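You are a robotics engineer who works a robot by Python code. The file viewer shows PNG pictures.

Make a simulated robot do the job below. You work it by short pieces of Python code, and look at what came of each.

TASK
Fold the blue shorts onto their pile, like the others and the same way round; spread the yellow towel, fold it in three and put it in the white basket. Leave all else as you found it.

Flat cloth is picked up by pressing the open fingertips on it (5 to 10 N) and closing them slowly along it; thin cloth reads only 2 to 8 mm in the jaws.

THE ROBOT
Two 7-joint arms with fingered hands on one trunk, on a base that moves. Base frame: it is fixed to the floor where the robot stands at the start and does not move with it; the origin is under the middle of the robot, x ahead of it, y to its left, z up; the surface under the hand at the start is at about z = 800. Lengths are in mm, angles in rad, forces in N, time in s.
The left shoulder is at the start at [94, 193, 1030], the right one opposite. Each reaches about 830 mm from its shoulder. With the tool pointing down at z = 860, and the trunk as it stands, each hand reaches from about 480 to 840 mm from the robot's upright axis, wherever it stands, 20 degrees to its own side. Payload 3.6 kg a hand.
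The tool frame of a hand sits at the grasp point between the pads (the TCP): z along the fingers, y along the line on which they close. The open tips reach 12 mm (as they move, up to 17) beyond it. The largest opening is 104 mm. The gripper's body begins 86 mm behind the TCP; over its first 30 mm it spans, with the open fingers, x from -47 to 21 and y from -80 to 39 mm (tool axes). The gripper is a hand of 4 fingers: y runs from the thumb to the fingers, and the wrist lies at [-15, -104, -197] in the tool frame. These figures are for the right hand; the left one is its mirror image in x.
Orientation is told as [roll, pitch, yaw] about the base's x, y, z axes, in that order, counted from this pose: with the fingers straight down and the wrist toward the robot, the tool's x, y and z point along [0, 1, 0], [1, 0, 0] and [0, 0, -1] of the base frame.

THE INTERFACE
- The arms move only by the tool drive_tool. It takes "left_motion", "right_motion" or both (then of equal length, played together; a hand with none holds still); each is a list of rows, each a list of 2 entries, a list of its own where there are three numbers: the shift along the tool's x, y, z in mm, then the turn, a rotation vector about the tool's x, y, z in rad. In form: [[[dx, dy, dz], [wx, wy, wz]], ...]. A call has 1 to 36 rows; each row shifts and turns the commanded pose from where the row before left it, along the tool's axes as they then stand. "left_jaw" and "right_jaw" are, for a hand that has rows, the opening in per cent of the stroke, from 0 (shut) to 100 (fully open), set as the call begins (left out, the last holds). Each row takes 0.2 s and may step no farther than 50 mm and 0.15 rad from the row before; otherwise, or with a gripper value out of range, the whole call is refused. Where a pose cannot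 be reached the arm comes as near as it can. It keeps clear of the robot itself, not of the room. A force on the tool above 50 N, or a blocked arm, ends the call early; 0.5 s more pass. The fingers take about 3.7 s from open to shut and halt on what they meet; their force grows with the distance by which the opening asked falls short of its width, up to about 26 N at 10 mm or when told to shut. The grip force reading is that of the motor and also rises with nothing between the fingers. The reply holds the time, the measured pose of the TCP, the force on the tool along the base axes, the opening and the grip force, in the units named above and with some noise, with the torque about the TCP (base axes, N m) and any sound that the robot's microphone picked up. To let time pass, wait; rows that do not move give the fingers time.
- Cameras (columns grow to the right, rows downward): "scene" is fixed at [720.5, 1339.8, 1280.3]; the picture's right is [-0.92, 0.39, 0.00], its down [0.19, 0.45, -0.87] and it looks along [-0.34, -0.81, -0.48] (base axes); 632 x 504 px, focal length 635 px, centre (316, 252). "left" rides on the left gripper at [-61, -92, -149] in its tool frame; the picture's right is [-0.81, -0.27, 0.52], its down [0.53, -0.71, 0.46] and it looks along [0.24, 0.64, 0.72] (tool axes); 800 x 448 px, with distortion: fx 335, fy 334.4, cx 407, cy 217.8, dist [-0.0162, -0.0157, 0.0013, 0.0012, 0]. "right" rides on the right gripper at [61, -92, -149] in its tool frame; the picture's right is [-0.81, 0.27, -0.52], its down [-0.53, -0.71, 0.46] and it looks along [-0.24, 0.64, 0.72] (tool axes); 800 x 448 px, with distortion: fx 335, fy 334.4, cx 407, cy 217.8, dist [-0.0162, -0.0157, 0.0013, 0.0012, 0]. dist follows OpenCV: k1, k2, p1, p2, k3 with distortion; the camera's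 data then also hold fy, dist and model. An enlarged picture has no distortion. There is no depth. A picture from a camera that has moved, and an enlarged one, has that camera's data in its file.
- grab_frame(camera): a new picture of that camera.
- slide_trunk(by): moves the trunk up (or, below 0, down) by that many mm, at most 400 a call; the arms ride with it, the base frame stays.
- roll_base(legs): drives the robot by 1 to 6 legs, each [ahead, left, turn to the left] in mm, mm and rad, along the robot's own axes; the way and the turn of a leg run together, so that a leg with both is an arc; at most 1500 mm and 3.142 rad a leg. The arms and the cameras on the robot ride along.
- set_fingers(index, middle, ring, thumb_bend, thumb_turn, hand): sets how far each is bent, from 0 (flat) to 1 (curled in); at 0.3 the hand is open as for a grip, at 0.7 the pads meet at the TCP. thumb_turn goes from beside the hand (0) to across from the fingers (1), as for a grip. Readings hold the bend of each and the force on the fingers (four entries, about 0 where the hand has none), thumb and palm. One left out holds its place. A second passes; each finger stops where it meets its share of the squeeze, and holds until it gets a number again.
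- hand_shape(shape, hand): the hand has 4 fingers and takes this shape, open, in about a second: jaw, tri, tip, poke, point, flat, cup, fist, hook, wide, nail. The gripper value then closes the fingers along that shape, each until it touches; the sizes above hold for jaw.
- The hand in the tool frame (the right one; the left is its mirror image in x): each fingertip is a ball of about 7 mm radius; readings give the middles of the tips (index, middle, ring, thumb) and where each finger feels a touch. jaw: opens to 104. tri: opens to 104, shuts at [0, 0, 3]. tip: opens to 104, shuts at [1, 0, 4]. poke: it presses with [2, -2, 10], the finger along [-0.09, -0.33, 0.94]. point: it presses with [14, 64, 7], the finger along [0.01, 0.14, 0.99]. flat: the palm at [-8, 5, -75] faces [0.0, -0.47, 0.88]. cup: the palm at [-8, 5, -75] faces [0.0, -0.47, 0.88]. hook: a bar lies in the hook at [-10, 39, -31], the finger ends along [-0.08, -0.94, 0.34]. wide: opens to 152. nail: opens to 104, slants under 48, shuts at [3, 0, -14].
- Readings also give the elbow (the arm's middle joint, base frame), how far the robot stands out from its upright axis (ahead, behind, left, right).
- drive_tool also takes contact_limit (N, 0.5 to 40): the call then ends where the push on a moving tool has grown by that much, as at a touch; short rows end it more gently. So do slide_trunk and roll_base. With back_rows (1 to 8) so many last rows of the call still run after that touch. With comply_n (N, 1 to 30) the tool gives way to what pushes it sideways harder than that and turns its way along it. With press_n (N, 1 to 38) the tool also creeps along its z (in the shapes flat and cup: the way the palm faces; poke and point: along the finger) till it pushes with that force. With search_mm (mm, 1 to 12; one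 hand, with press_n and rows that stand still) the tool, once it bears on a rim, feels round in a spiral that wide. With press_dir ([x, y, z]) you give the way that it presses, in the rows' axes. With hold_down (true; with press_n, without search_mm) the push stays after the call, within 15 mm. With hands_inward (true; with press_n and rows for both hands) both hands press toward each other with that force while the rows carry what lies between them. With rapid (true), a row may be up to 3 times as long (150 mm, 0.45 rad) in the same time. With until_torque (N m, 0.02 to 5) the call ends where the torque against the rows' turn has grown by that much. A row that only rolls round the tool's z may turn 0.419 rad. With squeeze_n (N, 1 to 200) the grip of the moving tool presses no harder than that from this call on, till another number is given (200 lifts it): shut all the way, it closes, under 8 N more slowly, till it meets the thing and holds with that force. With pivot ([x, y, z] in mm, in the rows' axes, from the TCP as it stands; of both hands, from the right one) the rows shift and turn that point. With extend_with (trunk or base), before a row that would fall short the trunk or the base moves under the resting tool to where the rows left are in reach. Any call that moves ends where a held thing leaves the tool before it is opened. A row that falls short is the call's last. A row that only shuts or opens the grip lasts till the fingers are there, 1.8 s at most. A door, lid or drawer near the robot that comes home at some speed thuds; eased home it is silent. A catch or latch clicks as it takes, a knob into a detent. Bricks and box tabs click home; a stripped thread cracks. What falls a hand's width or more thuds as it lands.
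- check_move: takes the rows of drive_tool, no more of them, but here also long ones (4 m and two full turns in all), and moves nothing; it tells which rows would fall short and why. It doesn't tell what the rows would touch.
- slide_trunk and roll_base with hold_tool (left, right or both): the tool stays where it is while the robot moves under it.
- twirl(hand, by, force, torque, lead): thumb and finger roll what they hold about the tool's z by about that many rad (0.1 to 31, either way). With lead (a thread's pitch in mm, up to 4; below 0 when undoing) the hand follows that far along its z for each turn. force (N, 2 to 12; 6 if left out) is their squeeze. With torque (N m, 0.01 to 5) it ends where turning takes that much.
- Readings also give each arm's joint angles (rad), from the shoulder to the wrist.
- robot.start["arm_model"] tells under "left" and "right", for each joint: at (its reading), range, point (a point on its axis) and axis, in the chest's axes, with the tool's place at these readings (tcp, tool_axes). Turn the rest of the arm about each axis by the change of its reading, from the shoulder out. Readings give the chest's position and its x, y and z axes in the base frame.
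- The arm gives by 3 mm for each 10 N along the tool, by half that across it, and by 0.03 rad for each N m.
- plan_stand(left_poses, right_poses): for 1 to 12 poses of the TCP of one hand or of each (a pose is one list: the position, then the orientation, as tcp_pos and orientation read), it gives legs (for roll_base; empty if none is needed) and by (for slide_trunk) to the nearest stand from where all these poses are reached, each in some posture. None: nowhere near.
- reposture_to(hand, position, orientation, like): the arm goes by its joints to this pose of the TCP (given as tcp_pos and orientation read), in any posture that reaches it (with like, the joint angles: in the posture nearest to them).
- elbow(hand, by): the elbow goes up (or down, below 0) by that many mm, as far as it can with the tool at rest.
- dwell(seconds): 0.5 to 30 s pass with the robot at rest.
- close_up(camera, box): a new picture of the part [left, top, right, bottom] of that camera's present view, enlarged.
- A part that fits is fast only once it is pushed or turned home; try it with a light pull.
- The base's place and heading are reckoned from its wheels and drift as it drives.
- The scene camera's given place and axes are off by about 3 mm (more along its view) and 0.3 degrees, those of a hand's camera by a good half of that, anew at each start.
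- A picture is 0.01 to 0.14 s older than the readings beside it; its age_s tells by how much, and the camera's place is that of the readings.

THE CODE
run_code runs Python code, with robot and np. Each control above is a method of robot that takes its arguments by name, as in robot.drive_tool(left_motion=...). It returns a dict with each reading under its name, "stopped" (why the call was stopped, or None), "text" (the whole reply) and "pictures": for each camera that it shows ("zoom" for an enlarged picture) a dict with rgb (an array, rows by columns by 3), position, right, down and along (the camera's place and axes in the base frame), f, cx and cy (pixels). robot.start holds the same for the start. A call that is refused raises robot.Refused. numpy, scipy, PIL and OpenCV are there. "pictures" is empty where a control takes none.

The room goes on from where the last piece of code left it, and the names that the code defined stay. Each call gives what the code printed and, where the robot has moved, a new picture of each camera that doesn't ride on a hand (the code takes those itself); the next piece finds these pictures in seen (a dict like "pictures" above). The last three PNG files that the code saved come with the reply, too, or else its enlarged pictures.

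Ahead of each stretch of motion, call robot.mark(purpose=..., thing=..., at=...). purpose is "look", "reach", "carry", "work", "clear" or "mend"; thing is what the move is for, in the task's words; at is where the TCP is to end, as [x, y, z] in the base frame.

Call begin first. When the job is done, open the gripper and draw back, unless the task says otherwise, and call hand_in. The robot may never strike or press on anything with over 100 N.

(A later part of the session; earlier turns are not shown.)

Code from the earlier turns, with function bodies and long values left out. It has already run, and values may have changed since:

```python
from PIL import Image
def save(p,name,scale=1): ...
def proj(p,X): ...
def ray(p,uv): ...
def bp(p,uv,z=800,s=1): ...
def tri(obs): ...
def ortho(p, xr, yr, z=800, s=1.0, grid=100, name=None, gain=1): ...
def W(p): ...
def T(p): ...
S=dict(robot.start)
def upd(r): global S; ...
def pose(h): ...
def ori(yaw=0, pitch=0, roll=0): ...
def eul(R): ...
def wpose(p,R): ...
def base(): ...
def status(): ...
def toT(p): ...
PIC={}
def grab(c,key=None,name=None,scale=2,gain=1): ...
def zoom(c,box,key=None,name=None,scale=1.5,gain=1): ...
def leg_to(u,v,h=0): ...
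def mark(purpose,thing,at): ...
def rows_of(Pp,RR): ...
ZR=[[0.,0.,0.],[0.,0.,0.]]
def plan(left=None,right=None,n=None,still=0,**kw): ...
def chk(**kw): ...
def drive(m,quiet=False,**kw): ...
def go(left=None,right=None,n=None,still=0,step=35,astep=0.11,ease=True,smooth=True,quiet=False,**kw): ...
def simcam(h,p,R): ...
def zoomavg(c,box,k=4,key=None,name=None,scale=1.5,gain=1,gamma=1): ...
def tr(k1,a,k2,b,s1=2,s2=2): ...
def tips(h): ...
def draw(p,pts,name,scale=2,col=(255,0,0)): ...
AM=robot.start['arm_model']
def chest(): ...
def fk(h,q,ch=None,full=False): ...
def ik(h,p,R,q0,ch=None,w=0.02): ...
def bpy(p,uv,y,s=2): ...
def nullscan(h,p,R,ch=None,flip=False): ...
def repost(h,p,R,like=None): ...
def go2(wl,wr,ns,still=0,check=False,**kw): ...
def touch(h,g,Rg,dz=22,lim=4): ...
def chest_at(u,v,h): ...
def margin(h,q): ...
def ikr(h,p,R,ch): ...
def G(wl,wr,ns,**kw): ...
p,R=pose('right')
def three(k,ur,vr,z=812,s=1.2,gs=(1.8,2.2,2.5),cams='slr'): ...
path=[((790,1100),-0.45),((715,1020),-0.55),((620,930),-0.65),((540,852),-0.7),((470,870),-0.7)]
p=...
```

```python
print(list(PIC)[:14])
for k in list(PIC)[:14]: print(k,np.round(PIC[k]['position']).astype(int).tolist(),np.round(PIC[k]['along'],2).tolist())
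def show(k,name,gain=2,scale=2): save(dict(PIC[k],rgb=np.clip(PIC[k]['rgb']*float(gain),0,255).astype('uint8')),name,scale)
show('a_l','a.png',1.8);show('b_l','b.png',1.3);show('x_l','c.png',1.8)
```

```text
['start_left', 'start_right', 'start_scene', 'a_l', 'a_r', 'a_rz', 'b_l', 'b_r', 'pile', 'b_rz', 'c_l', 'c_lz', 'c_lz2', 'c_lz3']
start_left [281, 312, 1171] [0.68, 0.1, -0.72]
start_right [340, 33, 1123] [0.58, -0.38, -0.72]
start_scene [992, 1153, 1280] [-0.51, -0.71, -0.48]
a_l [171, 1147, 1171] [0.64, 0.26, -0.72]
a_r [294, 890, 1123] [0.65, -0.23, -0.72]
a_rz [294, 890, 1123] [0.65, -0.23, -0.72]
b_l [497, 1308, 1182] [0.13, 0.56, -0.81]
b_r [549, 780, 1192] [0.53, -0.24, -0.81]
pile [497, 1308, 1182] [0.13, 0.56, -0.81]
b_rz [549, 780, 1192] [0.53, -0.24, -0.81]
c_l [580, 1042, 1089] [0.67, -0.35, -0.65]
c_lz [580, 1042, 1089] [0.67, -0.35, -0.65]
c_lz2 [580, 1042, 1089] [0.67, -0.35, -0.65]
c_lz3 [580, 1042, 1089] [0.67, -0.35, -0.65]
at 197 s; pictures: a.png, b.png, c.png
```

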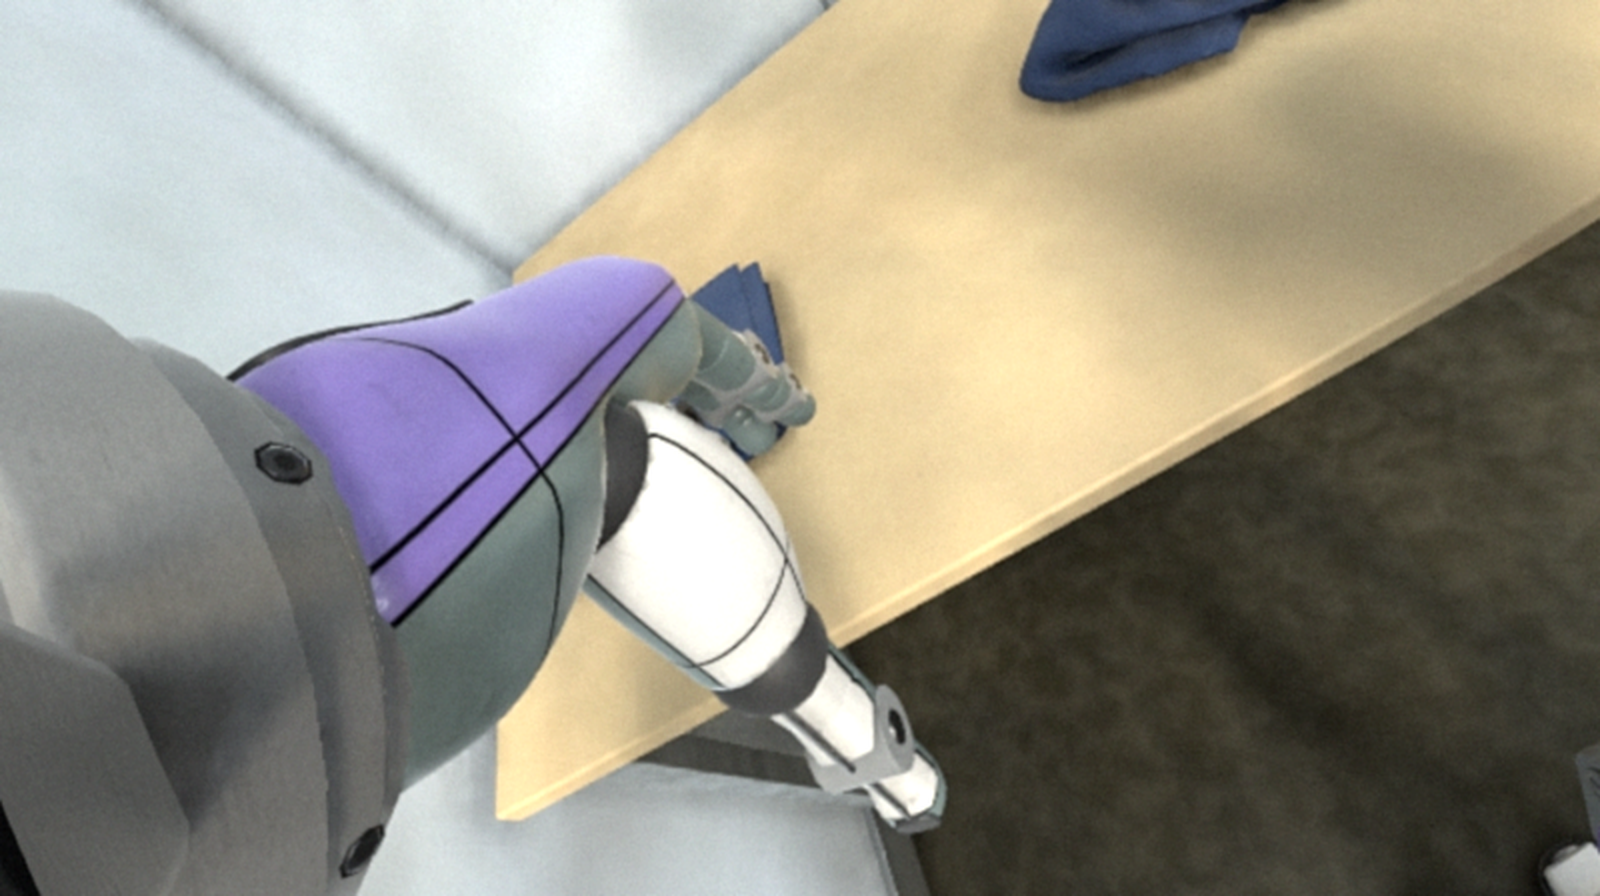

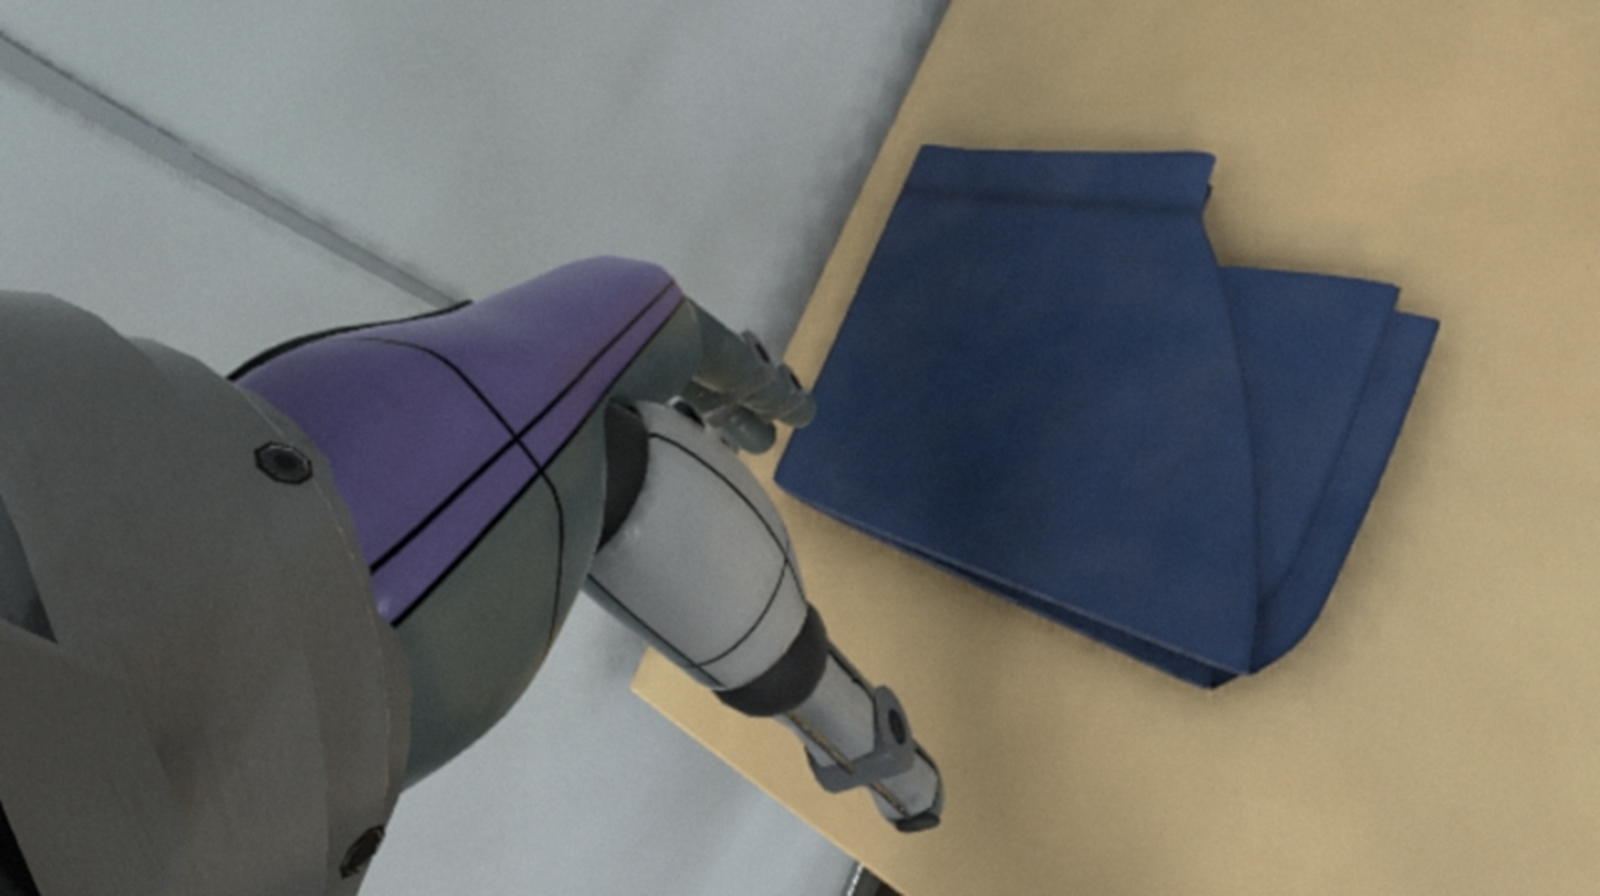

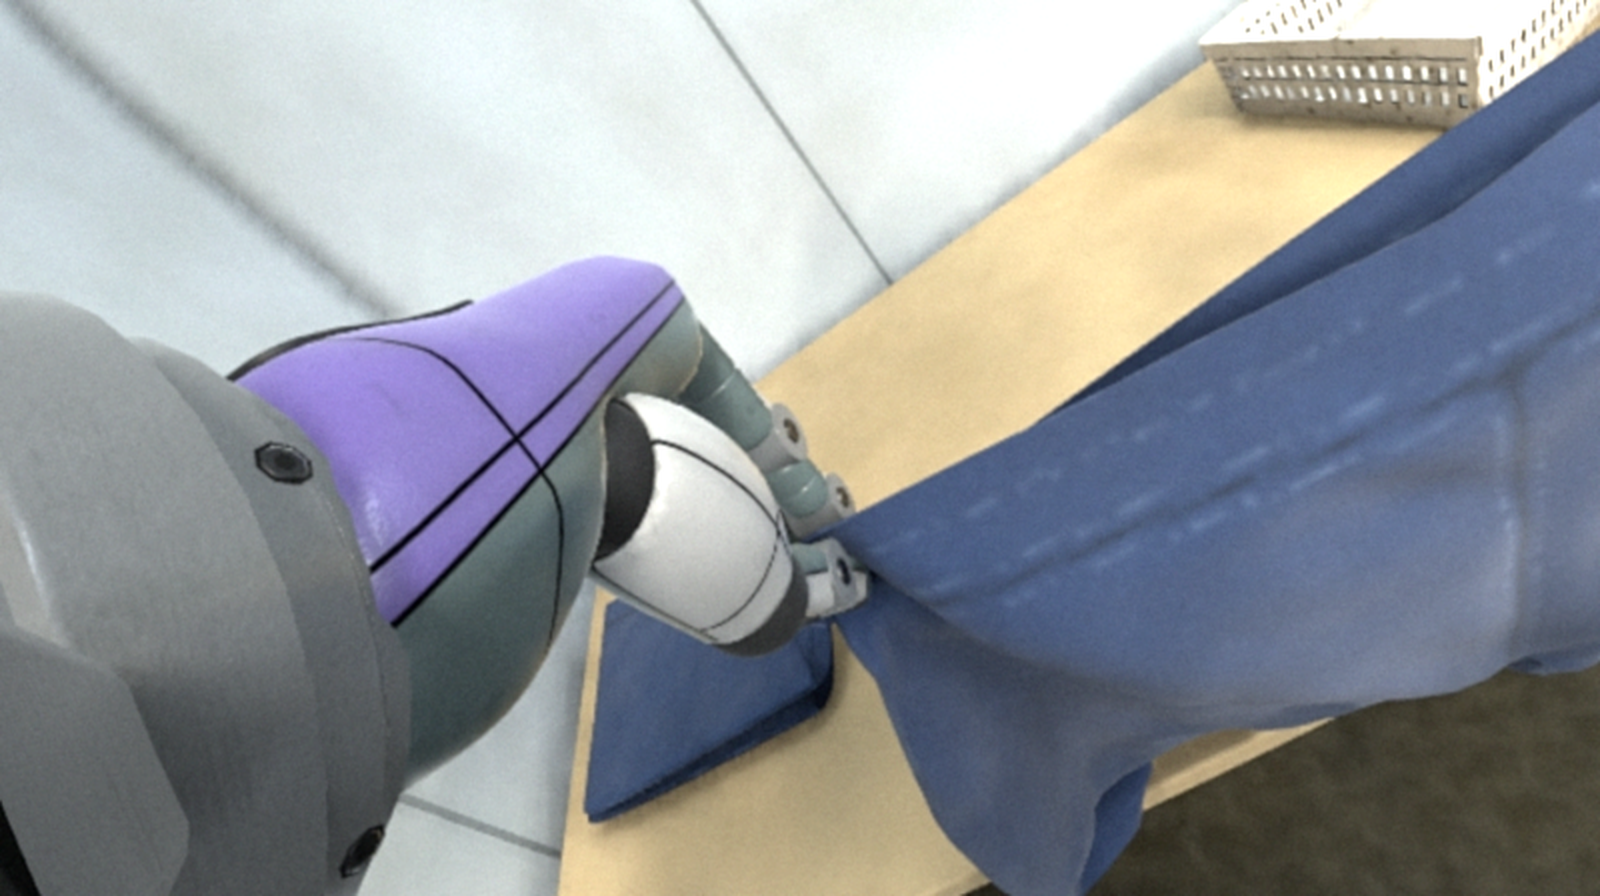

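```python
ks=['a_l','y_l','a_r','start_scene','y_r','C_r']
ims=[ortho(PIC[k],(-700,500),(600,1800),z=15,s=0.5,gain=3,grid=200) for k in ks]
I=Image.new('RGB',(1800,1200));[I.paste(x,((i%3)*600,(i//3)*600)) for i,x in enumerate(ims)];I.save('o.png')
show('y_l','a.png',2.2)
```

```text
at 197 s; pictures: o.png, a.png
```

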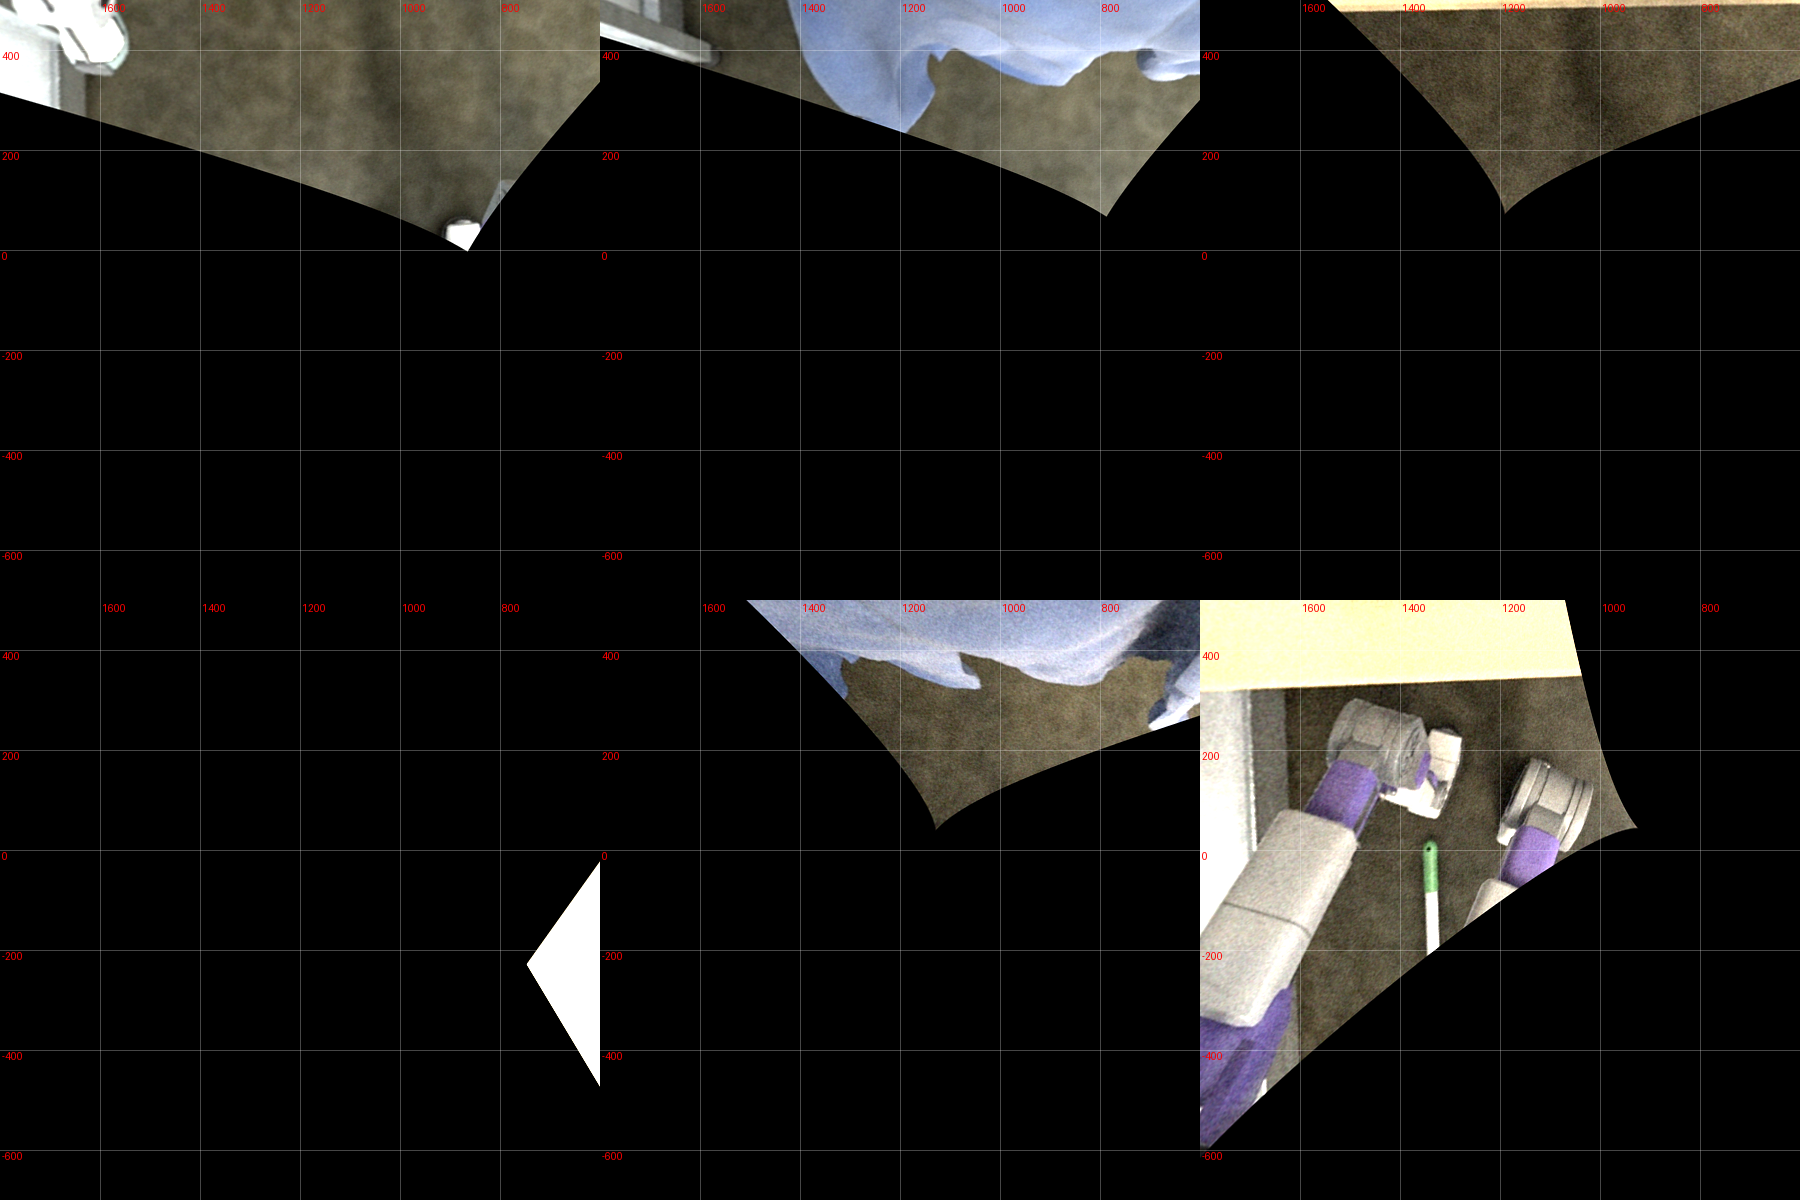

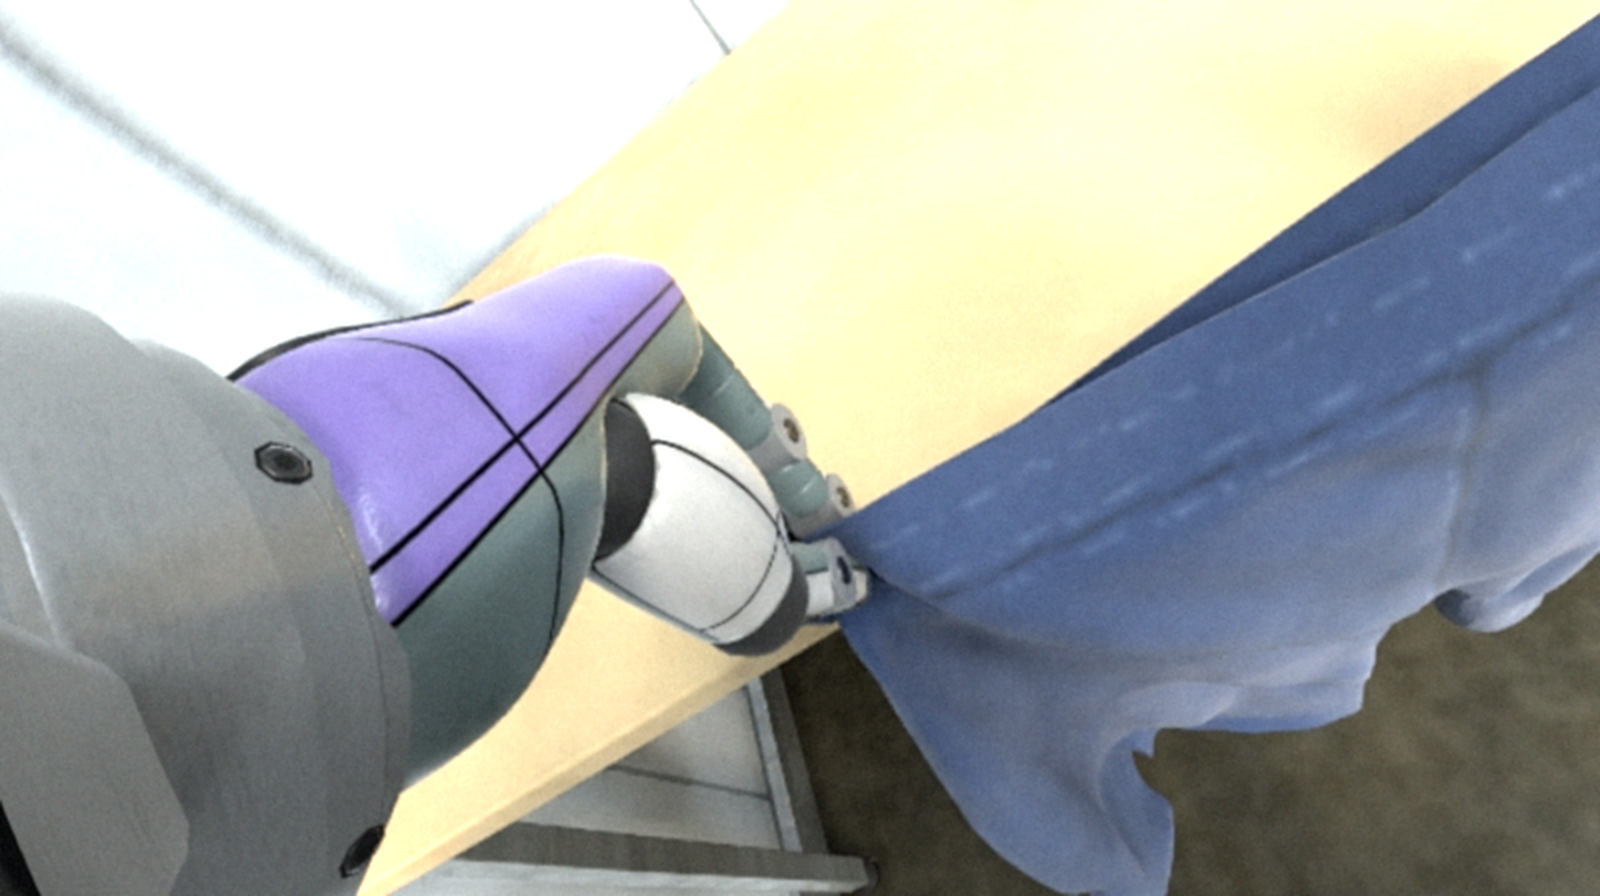

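```python
path=[((780,1085),-0.35),((715,1020),-0.45),((620,930),-0.55),((540,852),-0.6),((490,870),-0.6)]
def ev(st,yl,yr,path=path,pr=True):
    ch=chest_at(*st);res=[]
    for h,v,yw in (('left',1532,yl),('right',1349,yr)):
        q=np.array(S[h+'_joint angles']);out=[]
        for (u,z),pt in path:
            q,e,a=ik(h,np.array([u,v,z],float),ori(yw,pt),q,ch,w=0.02)
            _,_,P=fk(h,q,ch,True);lo,hi=np.array(AM[h]['range']).T
            m=np.minimum(q-lo,hi-q)
            out.append('e%d m%.2f(%d) %s'%(e,m.min(),m.argmin()+1,np.round(P[3]).astype(int).tolist()))
        print(st,h[0],yw,' | '.join(out))
for st in [(60,1160,0.2),(60,1160,0.35),(20,1160,0.3),(100,1160,0.25),(0,1150,0.45)]:
    for yl,yr in ((0.1,0.4),(0.3,0.6)): ev(st,yl,yr)
```

```text
(60, 1160, 0.2) l 0.1 e0 m0.81(1) [348, 1559, 1123] | e0 m0.94(4) [275, 1624, 1065] | e0 m0.49(4) [171, 1662, 1031] | e0 m0.31(4) [105, 1672, 1038] | e0 m0.14(4) [69, 1676, 1084]
(60, 1160, 0.2) r 0.4 e0 m0.49(2) [485, 1047, 1126] | e0 m0.64(2) [488, 999, 1059] | e0 m0.56(6) [468, 978, 984] | e0 m0.44(6) [437, 980, 927] | e0 m0.25(6) [432, 999, 920]
(60, 1160, 0.2) l 0.3 e0 m0.78(1) [353, 1552, 1129] | e0 m0.88(6) [288, 1616, 1075] | e0 m0.44(4) [196, 1657, 1038] | e0 m0.26(4) [133, 1669, 1031] | e0 m0.08(4) [95, 1676, 1061]
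(60, 1160, 0.2) r 0.6 e0 m0.53(2) [488, 1034, 1120] | e0 m0.70(2) [486, 982, 1045] | e0 m0.55(4) [453, 952, 958] | e0 m0.41(4) [408, 943, 896] | e0 m0.27(4) [401, 957, 885]
(60, 1160, 0.35) l 0.1 e0 m0.67(2) [340, 1527, 1139] | e0 m1.01(2) [271, 1608, 1063] | e0 m0.60(4) [168, 1648, 998] | e0 m0.40(4) [82, 1653, 971] | e0 m0.22(4) [40, 1666, 1007]
(60, 1160, 0.35) r 0.4 e0 m0.72(6) [514, 1037, 1111] | e0 m0.64(6) [511, 997, 1052] | e0 m0.45(4) [490, 981, 982] | e0 m0.35(4) [460, 987, 926] | e0 m0.17(6) [454, 1012, 917]
(60, 1160, 0.35) l 0.3 e0 m0.65(2) [343, 1520, 1144] | e0 m0.93(6) [281, 1601, 1078] | e0 m0.56(4) [190, 1646, 1018] | e0 m0.35(4) [116, 1659, 992] | e0 m0.16(4) [76, 1670, 1016]
(60, 1160, 0.35) r 0.6 e0 m0.78(2) [515, 1023, 1105] | e0 m0.81(6) [508, 977, 1040] | e0 m0.42(4) [476, 950, 962] | e0 m0.30(4) [435, 945, 903] | e0 m0.16(4) [428, 964, 890]
(20, 1160, 0.3) l 0.1 e4 m0.18(4) [336, 1455, 1169] | e0 m0.95(2) [265, 1585, 1064] | e0 m0.72(4) [163, 1634, 990] | e0 m0.50(4) [77, 1643, 957] | e0 m0.31(4) [35, 1659, 987]
(20, 1160, 0.3) r 0.4 e0 m0.58(2) [461, 1063, 1129] | e0 m0.76(2) [465, 1006, 1060] | e0 m0.61(4) [444, 977, 984] | e0 m0.47(4) [413, 974, 928] | e0 m0.33(4) [409, 990, 920]
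(20, 1160, 0.3) l 0.3 e1 m0.23(4) [339, 1446, 1168] | e0 m0.93(2) [272, 1580, 1080] | e0 m0.68(4) [183, 1634, 1016] | e0 m0.45(4) [110, 1651, 987] | e0 m0.26(4) [71, 1666, 1009]
(20, 1160, 0.3) r 0.6 e0 m0.61(2) [463, 1053, 1125] | e0 m0.80(2) [463, 990, 1046] | e0 m0.60(4) [429, 954, 959] | e0 m0.43(4) [384, 941, 898] | e0 m0.28(4) [377, 952, 889]
(100, 1160, 0.25) l 0.1 e0 m0.84(1) [356, 1586, 1114] | e0 m0.79(4) [283, 1639, 1062] | e0 m0.38(4) [175, 1670, 1035] | e0 m0.23(4) [110, 1675, 1048] | e0 m0.07(4) [75, 1675, 1095]
(100, 1160, 0.25) r 0.4 e0 m0.63(2) [538, 1027, 1111] | e0 m0.57(6) [536, 994, 1053] | e0 m0.41(6) [516, 985, 983] | e0 m0.27(6) [486, 997, 927] | e0 m0.08(6) [478, 1026, 919]
(100, 1160, 0.25) l 0.3 e0 m0.80(6) [363, 1578, 1121] | e0 m0.76(4) [298, 1631, 1072] | e0 m0.33(4) [202, 1666, 1039] | e0 m0.17(4) [138, 1673, 1034] | e2 m0.01(4) [99, 1677, 1067]
(100, 1160, 0.25) r 0.6 e0 m0.68(2) [539, 1010, 1104] | e0 m0.75(6) [532, 972, 1039] | e0 m0.39(4) [502, 953, 959] | e0 m0.28(4) [460, 951, 899] | e0 m0.17(4) [452, 975, 887]
(0, 1150, 0.45) l 0.1 e42 m0.16(4) [288, 1440, 1161] | e0 m0.63(2) [251, 1534, 1096] | e0 m0.97(4) [153, 1604, 993] | e0 m0.70(4) [66, 1613, 935] | e0 m0.49(4) [22, 1630, 949]
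(0, 1150, 0.45) r 0.4 e0 m0.77(2) [466, 1062, 1123] | e0 m0.77(6) [467, 1006, 1058] | e0 m0.57(4) [446, 976, 989] | e0 m0.43(4) [418, 975, 934] | e0 m0.29(4) [414, 991, 926]
(0, 1150, 0.45) l 0.3 e39 m0.16(4) [291, 1426, 1161] | e0 m0.61(2) [255, 1528, 1106] | e0 m0.93(4) [167, 1604, 1020] | e0 m0.66(4) [92, 1624, 971] | e0 m0.44(4) [52, 1642, 984]
(0, 1150, 0.45) r 0.6 e0 m0.80(2) [468, 1052, 1119] | e0 m0.93(6) [464, 990, 1046] | e0 m0.56(4) [433, 951, 969] | e0 m0.40(4) [393, 939, 911] | e0 m0.24(4) [388, 950, 901]
at 197 s; pictures: none, as the robot has not moved
```

```python
path2=[((785,1085),-0.7),((715,1020),-0.7),((620,930),-0.65),((540,852),-0.6),((495,870),-0.5)]
for st in [(30,1090,0.22),(60,1070,0.25),(80,1060,0.3),(50,1100,0.3)]:
    for yl,yr in ((0.15,0.4),): ev(st,yl,yr,path2)
```

```text
(30, 1090, 0.22) l 0.15 e0 m0.91(1) [298, 1509, 1094] | e0 m1.08(4) [229, 1558, 1041] | e0 m0.72(4) [137, 1588, 1014] | e0 m0.55(4) [71, 1597, 1018] | e0 m0.40(4) [43, 1606, 1068]
(30, 1090, 0.22) r 0.4 e0 m0.38(2) [449, 1018, 1097] | e0 m0.50(2) [451, 984, 1039] | e0 m0.53(2) [434, 971, 978] | e0 m0.50(2) [407, 973, 930] | e0 m0.37(6) [404, 990, 932]
(60, 1070, 0.25) l 0.15 e0 m0.95(1) [300, 1511, 1087] | e0 m1.02(4) [228, 1552, 1040] | e0 m0.68(4) [134, 1576, 1020] | e0 m0.53(4) [70, 1581, 1031] | e0 m0.39(4) [44, 1586, 1089]
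(60, 1070, 0.25) r 0.4 e0 m0.42(2) [484, 1001, 1090] | e0 m0.50(2) [484, 977, 1037] | e0 m0.50(2) [466, 972, 978] | e0 m0.45(6) [437, 979, 931] | e0 m0.28(6) [432, 999, 933]
(80, 1060, 0.3) l 0.15 e0 m0.96(1) [301, 1510, 1085] | e0 m0.99(4) [228, 1548, 1038] | e0 m0.67(4) [133, 1568, 1017] | e0 m0.52(4) [65, 1569, 1022] | e0 m0.39(4) [40, 1575, 1084]
(80, 1060, 0.3) r 0.4 e0 m0.49(2) [514, 992, 1083] | e0 m0.54(2) [511, 974, 1034] | e0 m0.50(6) [491, 976, 977] | e0 m0.36(6) [461, 987, 930] | e0 m0.20(6) [453, 1008, 931]
(50, 1100, 0.3) l 0.15 e0 m0.92(1) [299, 1524, 1091] | e0 m1.03(4) [232, 1570, 1037] | e0 m0.68(4) [140, 1598, 1005] | e0 m0.51(4) [70, 1604, 1001] | e0 m0.36(4) [41, 1615, 1046]
(50, 1100, 0.3) r 0.4 e0 m0.58(2) [491, 1003, 1077] | e0 m0.65(2) [485, 980, 1025] | e0 m0.57(6) [465, 974, 967] | e0 m0.44(6) [435, 980, 919] | e0 m0.26(6) [431, 1002, 920]
at 197 s; pictures: none, as the robot has not moved
```

```python
gl=np.array([627,862,824.]);Rl=ori(-0.1,0);gr=np.array([606,682,824.]);Rr=ori(0.15,0)
mark('reach','blue shorts',gr-[0,0,8])
r=G([(gl+[2,12,70],Rl),(gl,Rl)],[(gr+[0,-4,55],Rr),(gr,Rr)],[7,4],left_jaw=55,right_jaw=55)
go(left=[(gl-[0,0,16],Rl)],right=[(gr-[0,0,16],Rr)],step=4,contact_limit=4,ease=False)
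print(np.round(tips('left')),np.round(tips('right')))
grab('scene','M_s','M_s.png',gain=1.8);grab('left','M_l','M_l.png',gain=2.2);grab('right','M_r','M_r.png',gain=2.5)
```

```text
t 199.4 stopped None base [ 1.24616e+02  9.55376e+02 -3.39000e-01] trunk [-336.0, 201.0]
left [627.2 862.2 823.7] rpy [-0.002  0.002 -0.097] F [ 0.3 -0.2  0.5] w 55.5 gf 0.0 ff [0.1, 0.0, 0.0, 0.1, 0.0, 0.0] elb [ 554. 1174.  999.] q [ 1.71  0.62 -1.38  2.09  0.59 -1.72  1.58]
right [605.8 681.9 823.5] rpy [0.    0.002 0.15 ] F [ 0.2 -0.3  0.2] w 57.7 gf 0.2 ff [0.0, 0.0, 0.0, 0.0, 0.0, 0.0] elb [268. 491. 979.] q [ 1.54  0.76 -1.08  1.93  0.85 -1.2   0.57]
Traceback (most recent call last):
  File "code90", line 4, in <module>
    go(left=[(gl-[0,0,16],Rl)],right=[(gr-[0,0,16],Rr)],step=4,contact_limit=4,ease=False)
    ~~^^^^^^^^^^^^^^^^^^^^^^^^^^^^^^^^^^^^^^^^^^^^^^^^^^^^^^^^^^^^^^^^^^^^^^^^^^^^^^^^^^^^
  File "code7", line 40, in go
    return drive(plan(left,right,n,still,step=step,astep=astep,ease=ease,smooth=smooth),quiet,**kw)
                 ~~~~^^^^^^^^^^^^^^^^^^^^^^^^^^^^^^^^^^^^^^^^^^^^^^^^^^^^^^^^^^^^^^^^^^
  File "code7", line 26, in plan
    if n is None: n=max(max(path(h,w,**kw) for h,w in hs.items()),1)
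                        ~~~^^^^^^^^^^^^^^^^^^^^^^^^^^^^^^^^^^^^^^
  File "code7", line 26, in <genexpr>
    if n is None: n=max(max(path(h,w,**kw) for h,w in hs.items()),1)
                            ~~~~^^^^^^^^^^
TypeError: 'list' object is not callable
at 199 s; pictures: scene
```

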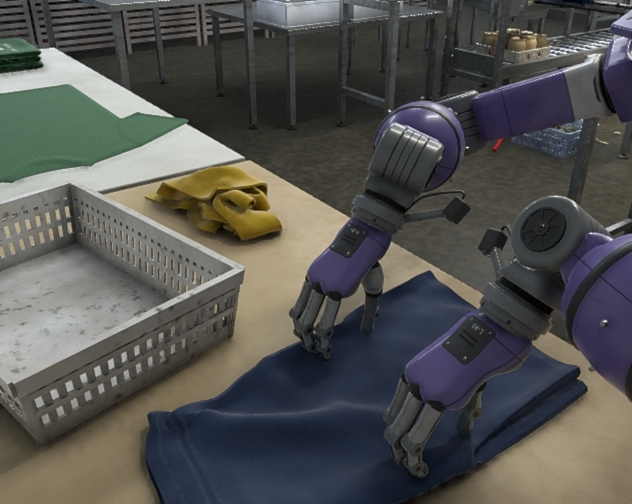

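```python
import linecache,ast
src=''.join(linecache.getlines('code7'))
node=[n for n in ast.parse(src).body if isinstance(n,ast.FunctionDef) and n.name=='path'][0]
exec(ast.get_source_segment(src,node))
go(left=[(gl-[0,0,16],Rl)],right=[(gr-[0,0,16],Rr)],step=4,contact_limit=4,ease=False)
print(np.round(tips('left')),np.round(tips('right')))
grab('scene','M_s','M_s.png',gain=1.8);grab('left','M_l','M_l.png',gain=2.2);grab('right','M_r','M_r.png',gain=2.5)
```

```text
["stopped in row 4 (right hand): the force on the tool changed by as much as was asked; the commanded pose now lies on the row's line, as far along as the tool got"]
t 200.8 stopped stopped in row 4 (right hand): the force on the tool changed by as much as was asked; the commanded pose now lies on the row's line, as far along as the tool got base [ 1.24518e+02  9.55397e+02 -3.39000e-01] trunk [-336.0, 200.0]
left [627.5 862.2 816.6] rpy [ 0.    -0.004 -0.098] F [ 0.2 -0.2  1.9] w 56.2 gf 0.3 ff [0.0, 0.0, 0.0, 0.0, 0.1, 0.0] elb [ 553. 1175.  994.] q [ 1.7   0.62 -1.39  2.09  0.57 -1.71  1.58]
right [606.4 681.7 816.3] rpy [0.   0.   0.15] F [-0.3 -0.2  1.7] w 57.7 gf 0.0 ff [0.0, 0.0, 0.0, 0.0, 0.0, 0.0] elb [266. 492. 975.] q [ 1.52  0.76 -1.09  1.92  0.84 -1.19  0.57]
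[[663. 853. 812.]
 [665. 870. 813.]
 [667. 886. 815.]
 [590. 866. 813.]] [[639. 693. 812.]
 [644. 676. 812.]
 [646. 660. 816.]
 [570. 676. 813.]]
at 201 s; pictures: scene, M_s.png, M_l.png, M_r.png
```

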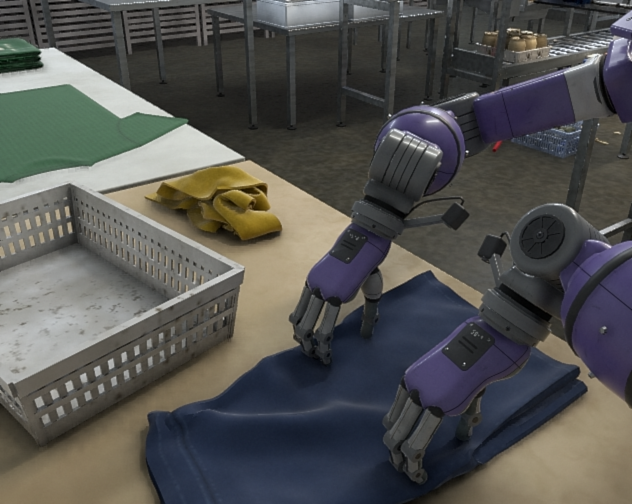

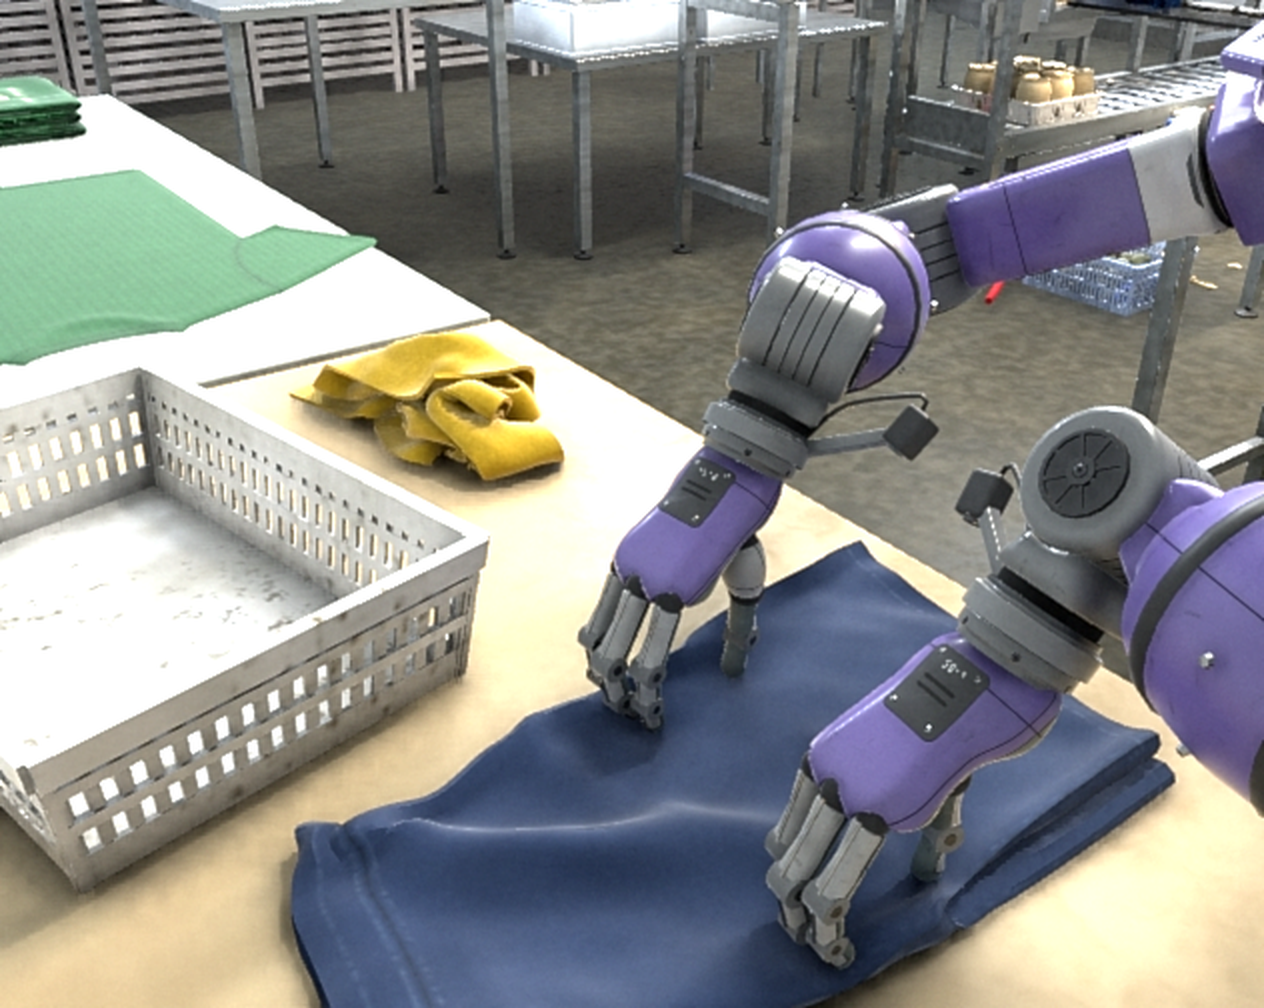

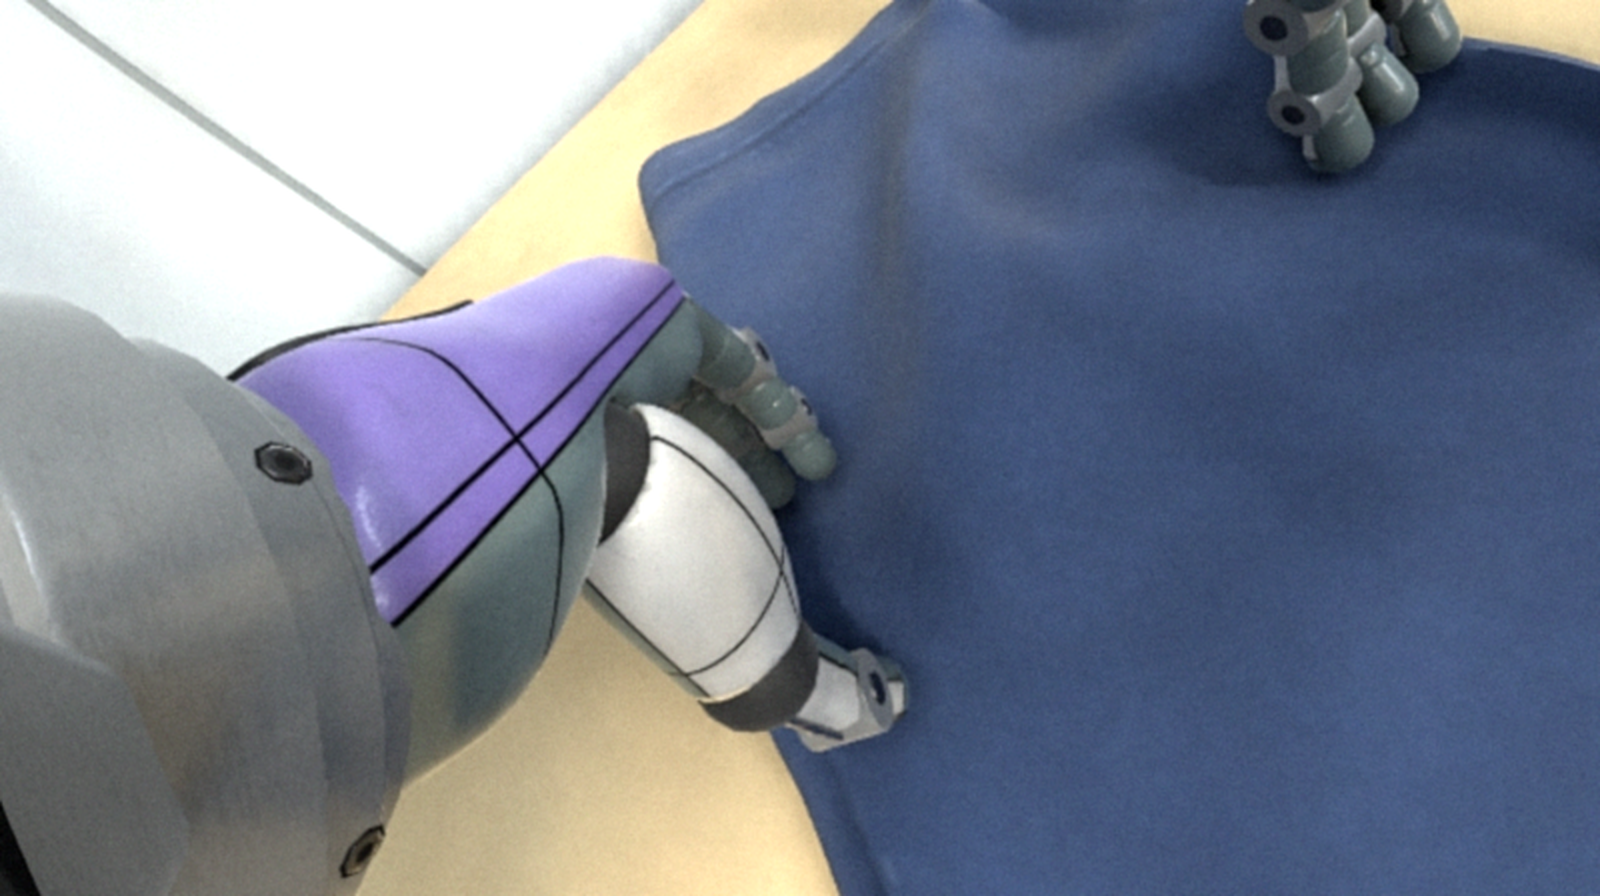

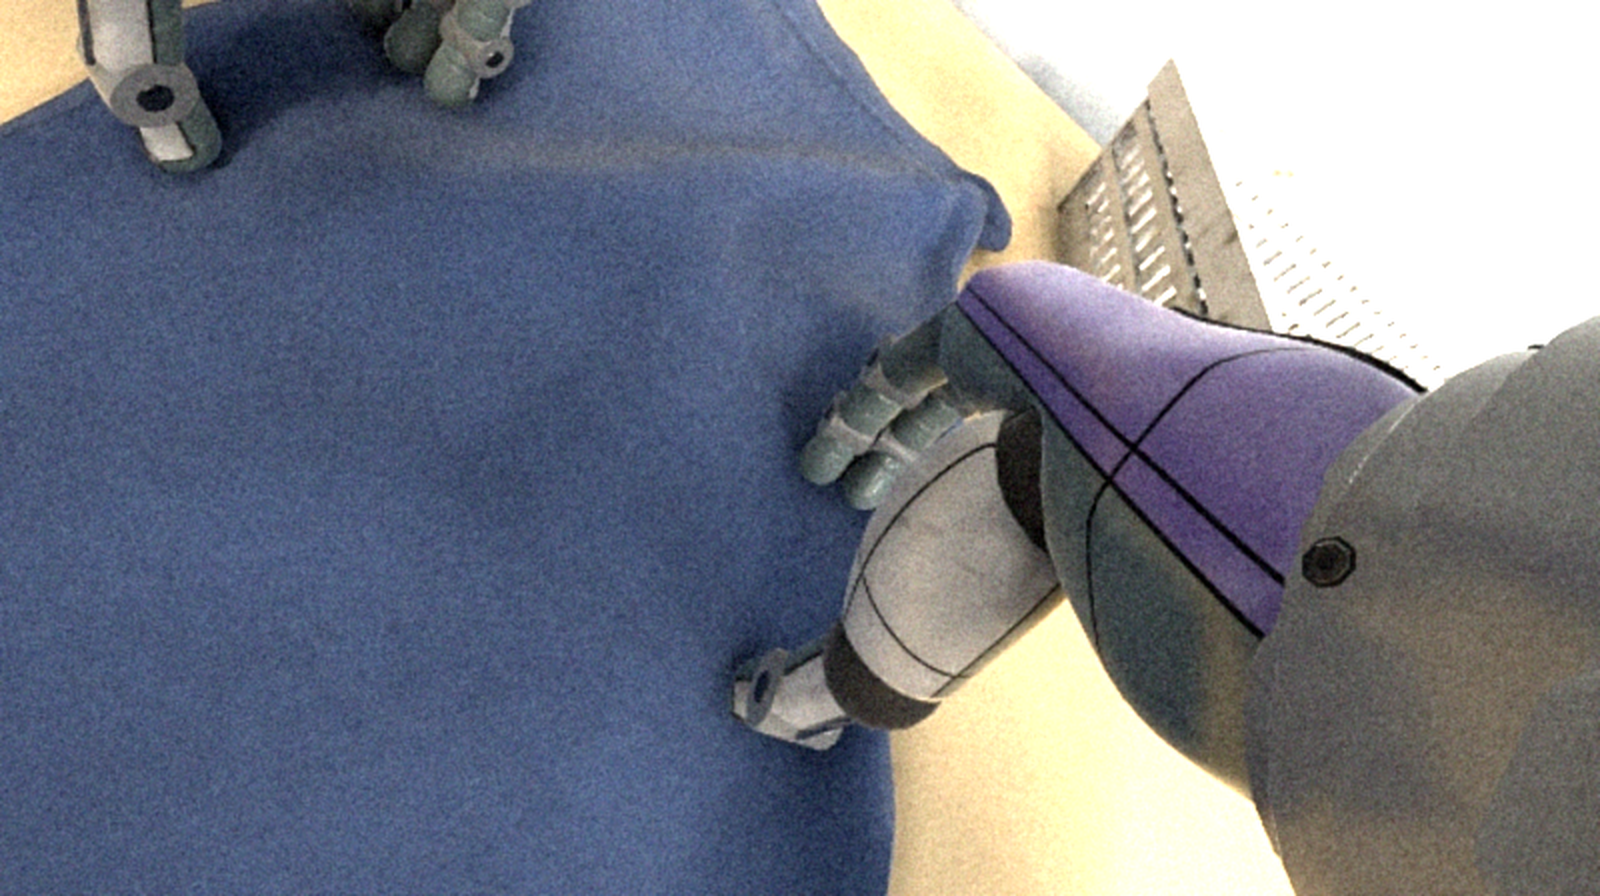

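```python
mark('reach','blue shorts',[606,682,815])
drive({'left_motion':[ZR]*2,'right_motion':[ZR]*2},press_n=6,quiet=True)
drive({'left_motion':[ZR]*3,'right_motion':[ZR]*3},left_jaw=0,right_jaw=0,press_n=6)
print(np.round(tips('left')),np.round(tips('right')))
grab('scene','M_s','M_s.png',gain=1.8);grab('left','M_l','M_l.png',gain=2.2);grab('right','M_r','M_r.png',gain=2.5)
```

```text
t 205.2 stopped None base [ 1.24616e+02  9.55376e+02 -3.39000e-01] trunk [-336.0, 200.0]
left [626.  861.4 816.4] rpy [-0.003 -0.003 -0.098] F [-0.2 -2.   6.7] w 0.0 gf 26.0 ff [0.0, 0.1, 0.0, 0.0, 0.0, 0.0] elb [ 552. 1175.  993.] q [ 1.7   0.62 -1.39  2.09  0.57 -1.71  1.59]
right [606.2 682.9 816.3] rpy [ 0.002 -0.005  0.151] F [-1.   2.1  7. ] w 0.0 gf 26.0 ff [0.0, 0.0, 0.0, 0.0, 0.1, 0.1] elb [266. 492. 974.] q [ 1.52  0.76 -1.09  1.92  0.84 -1.18  0.57]
[[628. 855. 812.]
 [629. 871. 813.]
 [630. 888. 816.]
 [611. 861. 814.]] [[606. 689. 812.]
 [611. 672. 812.]
 [611. 655. 816.]
 [591. 680. 813.]]
at 205 s; pictures: scene, M_s.png, M_l.png, M_r.png
```

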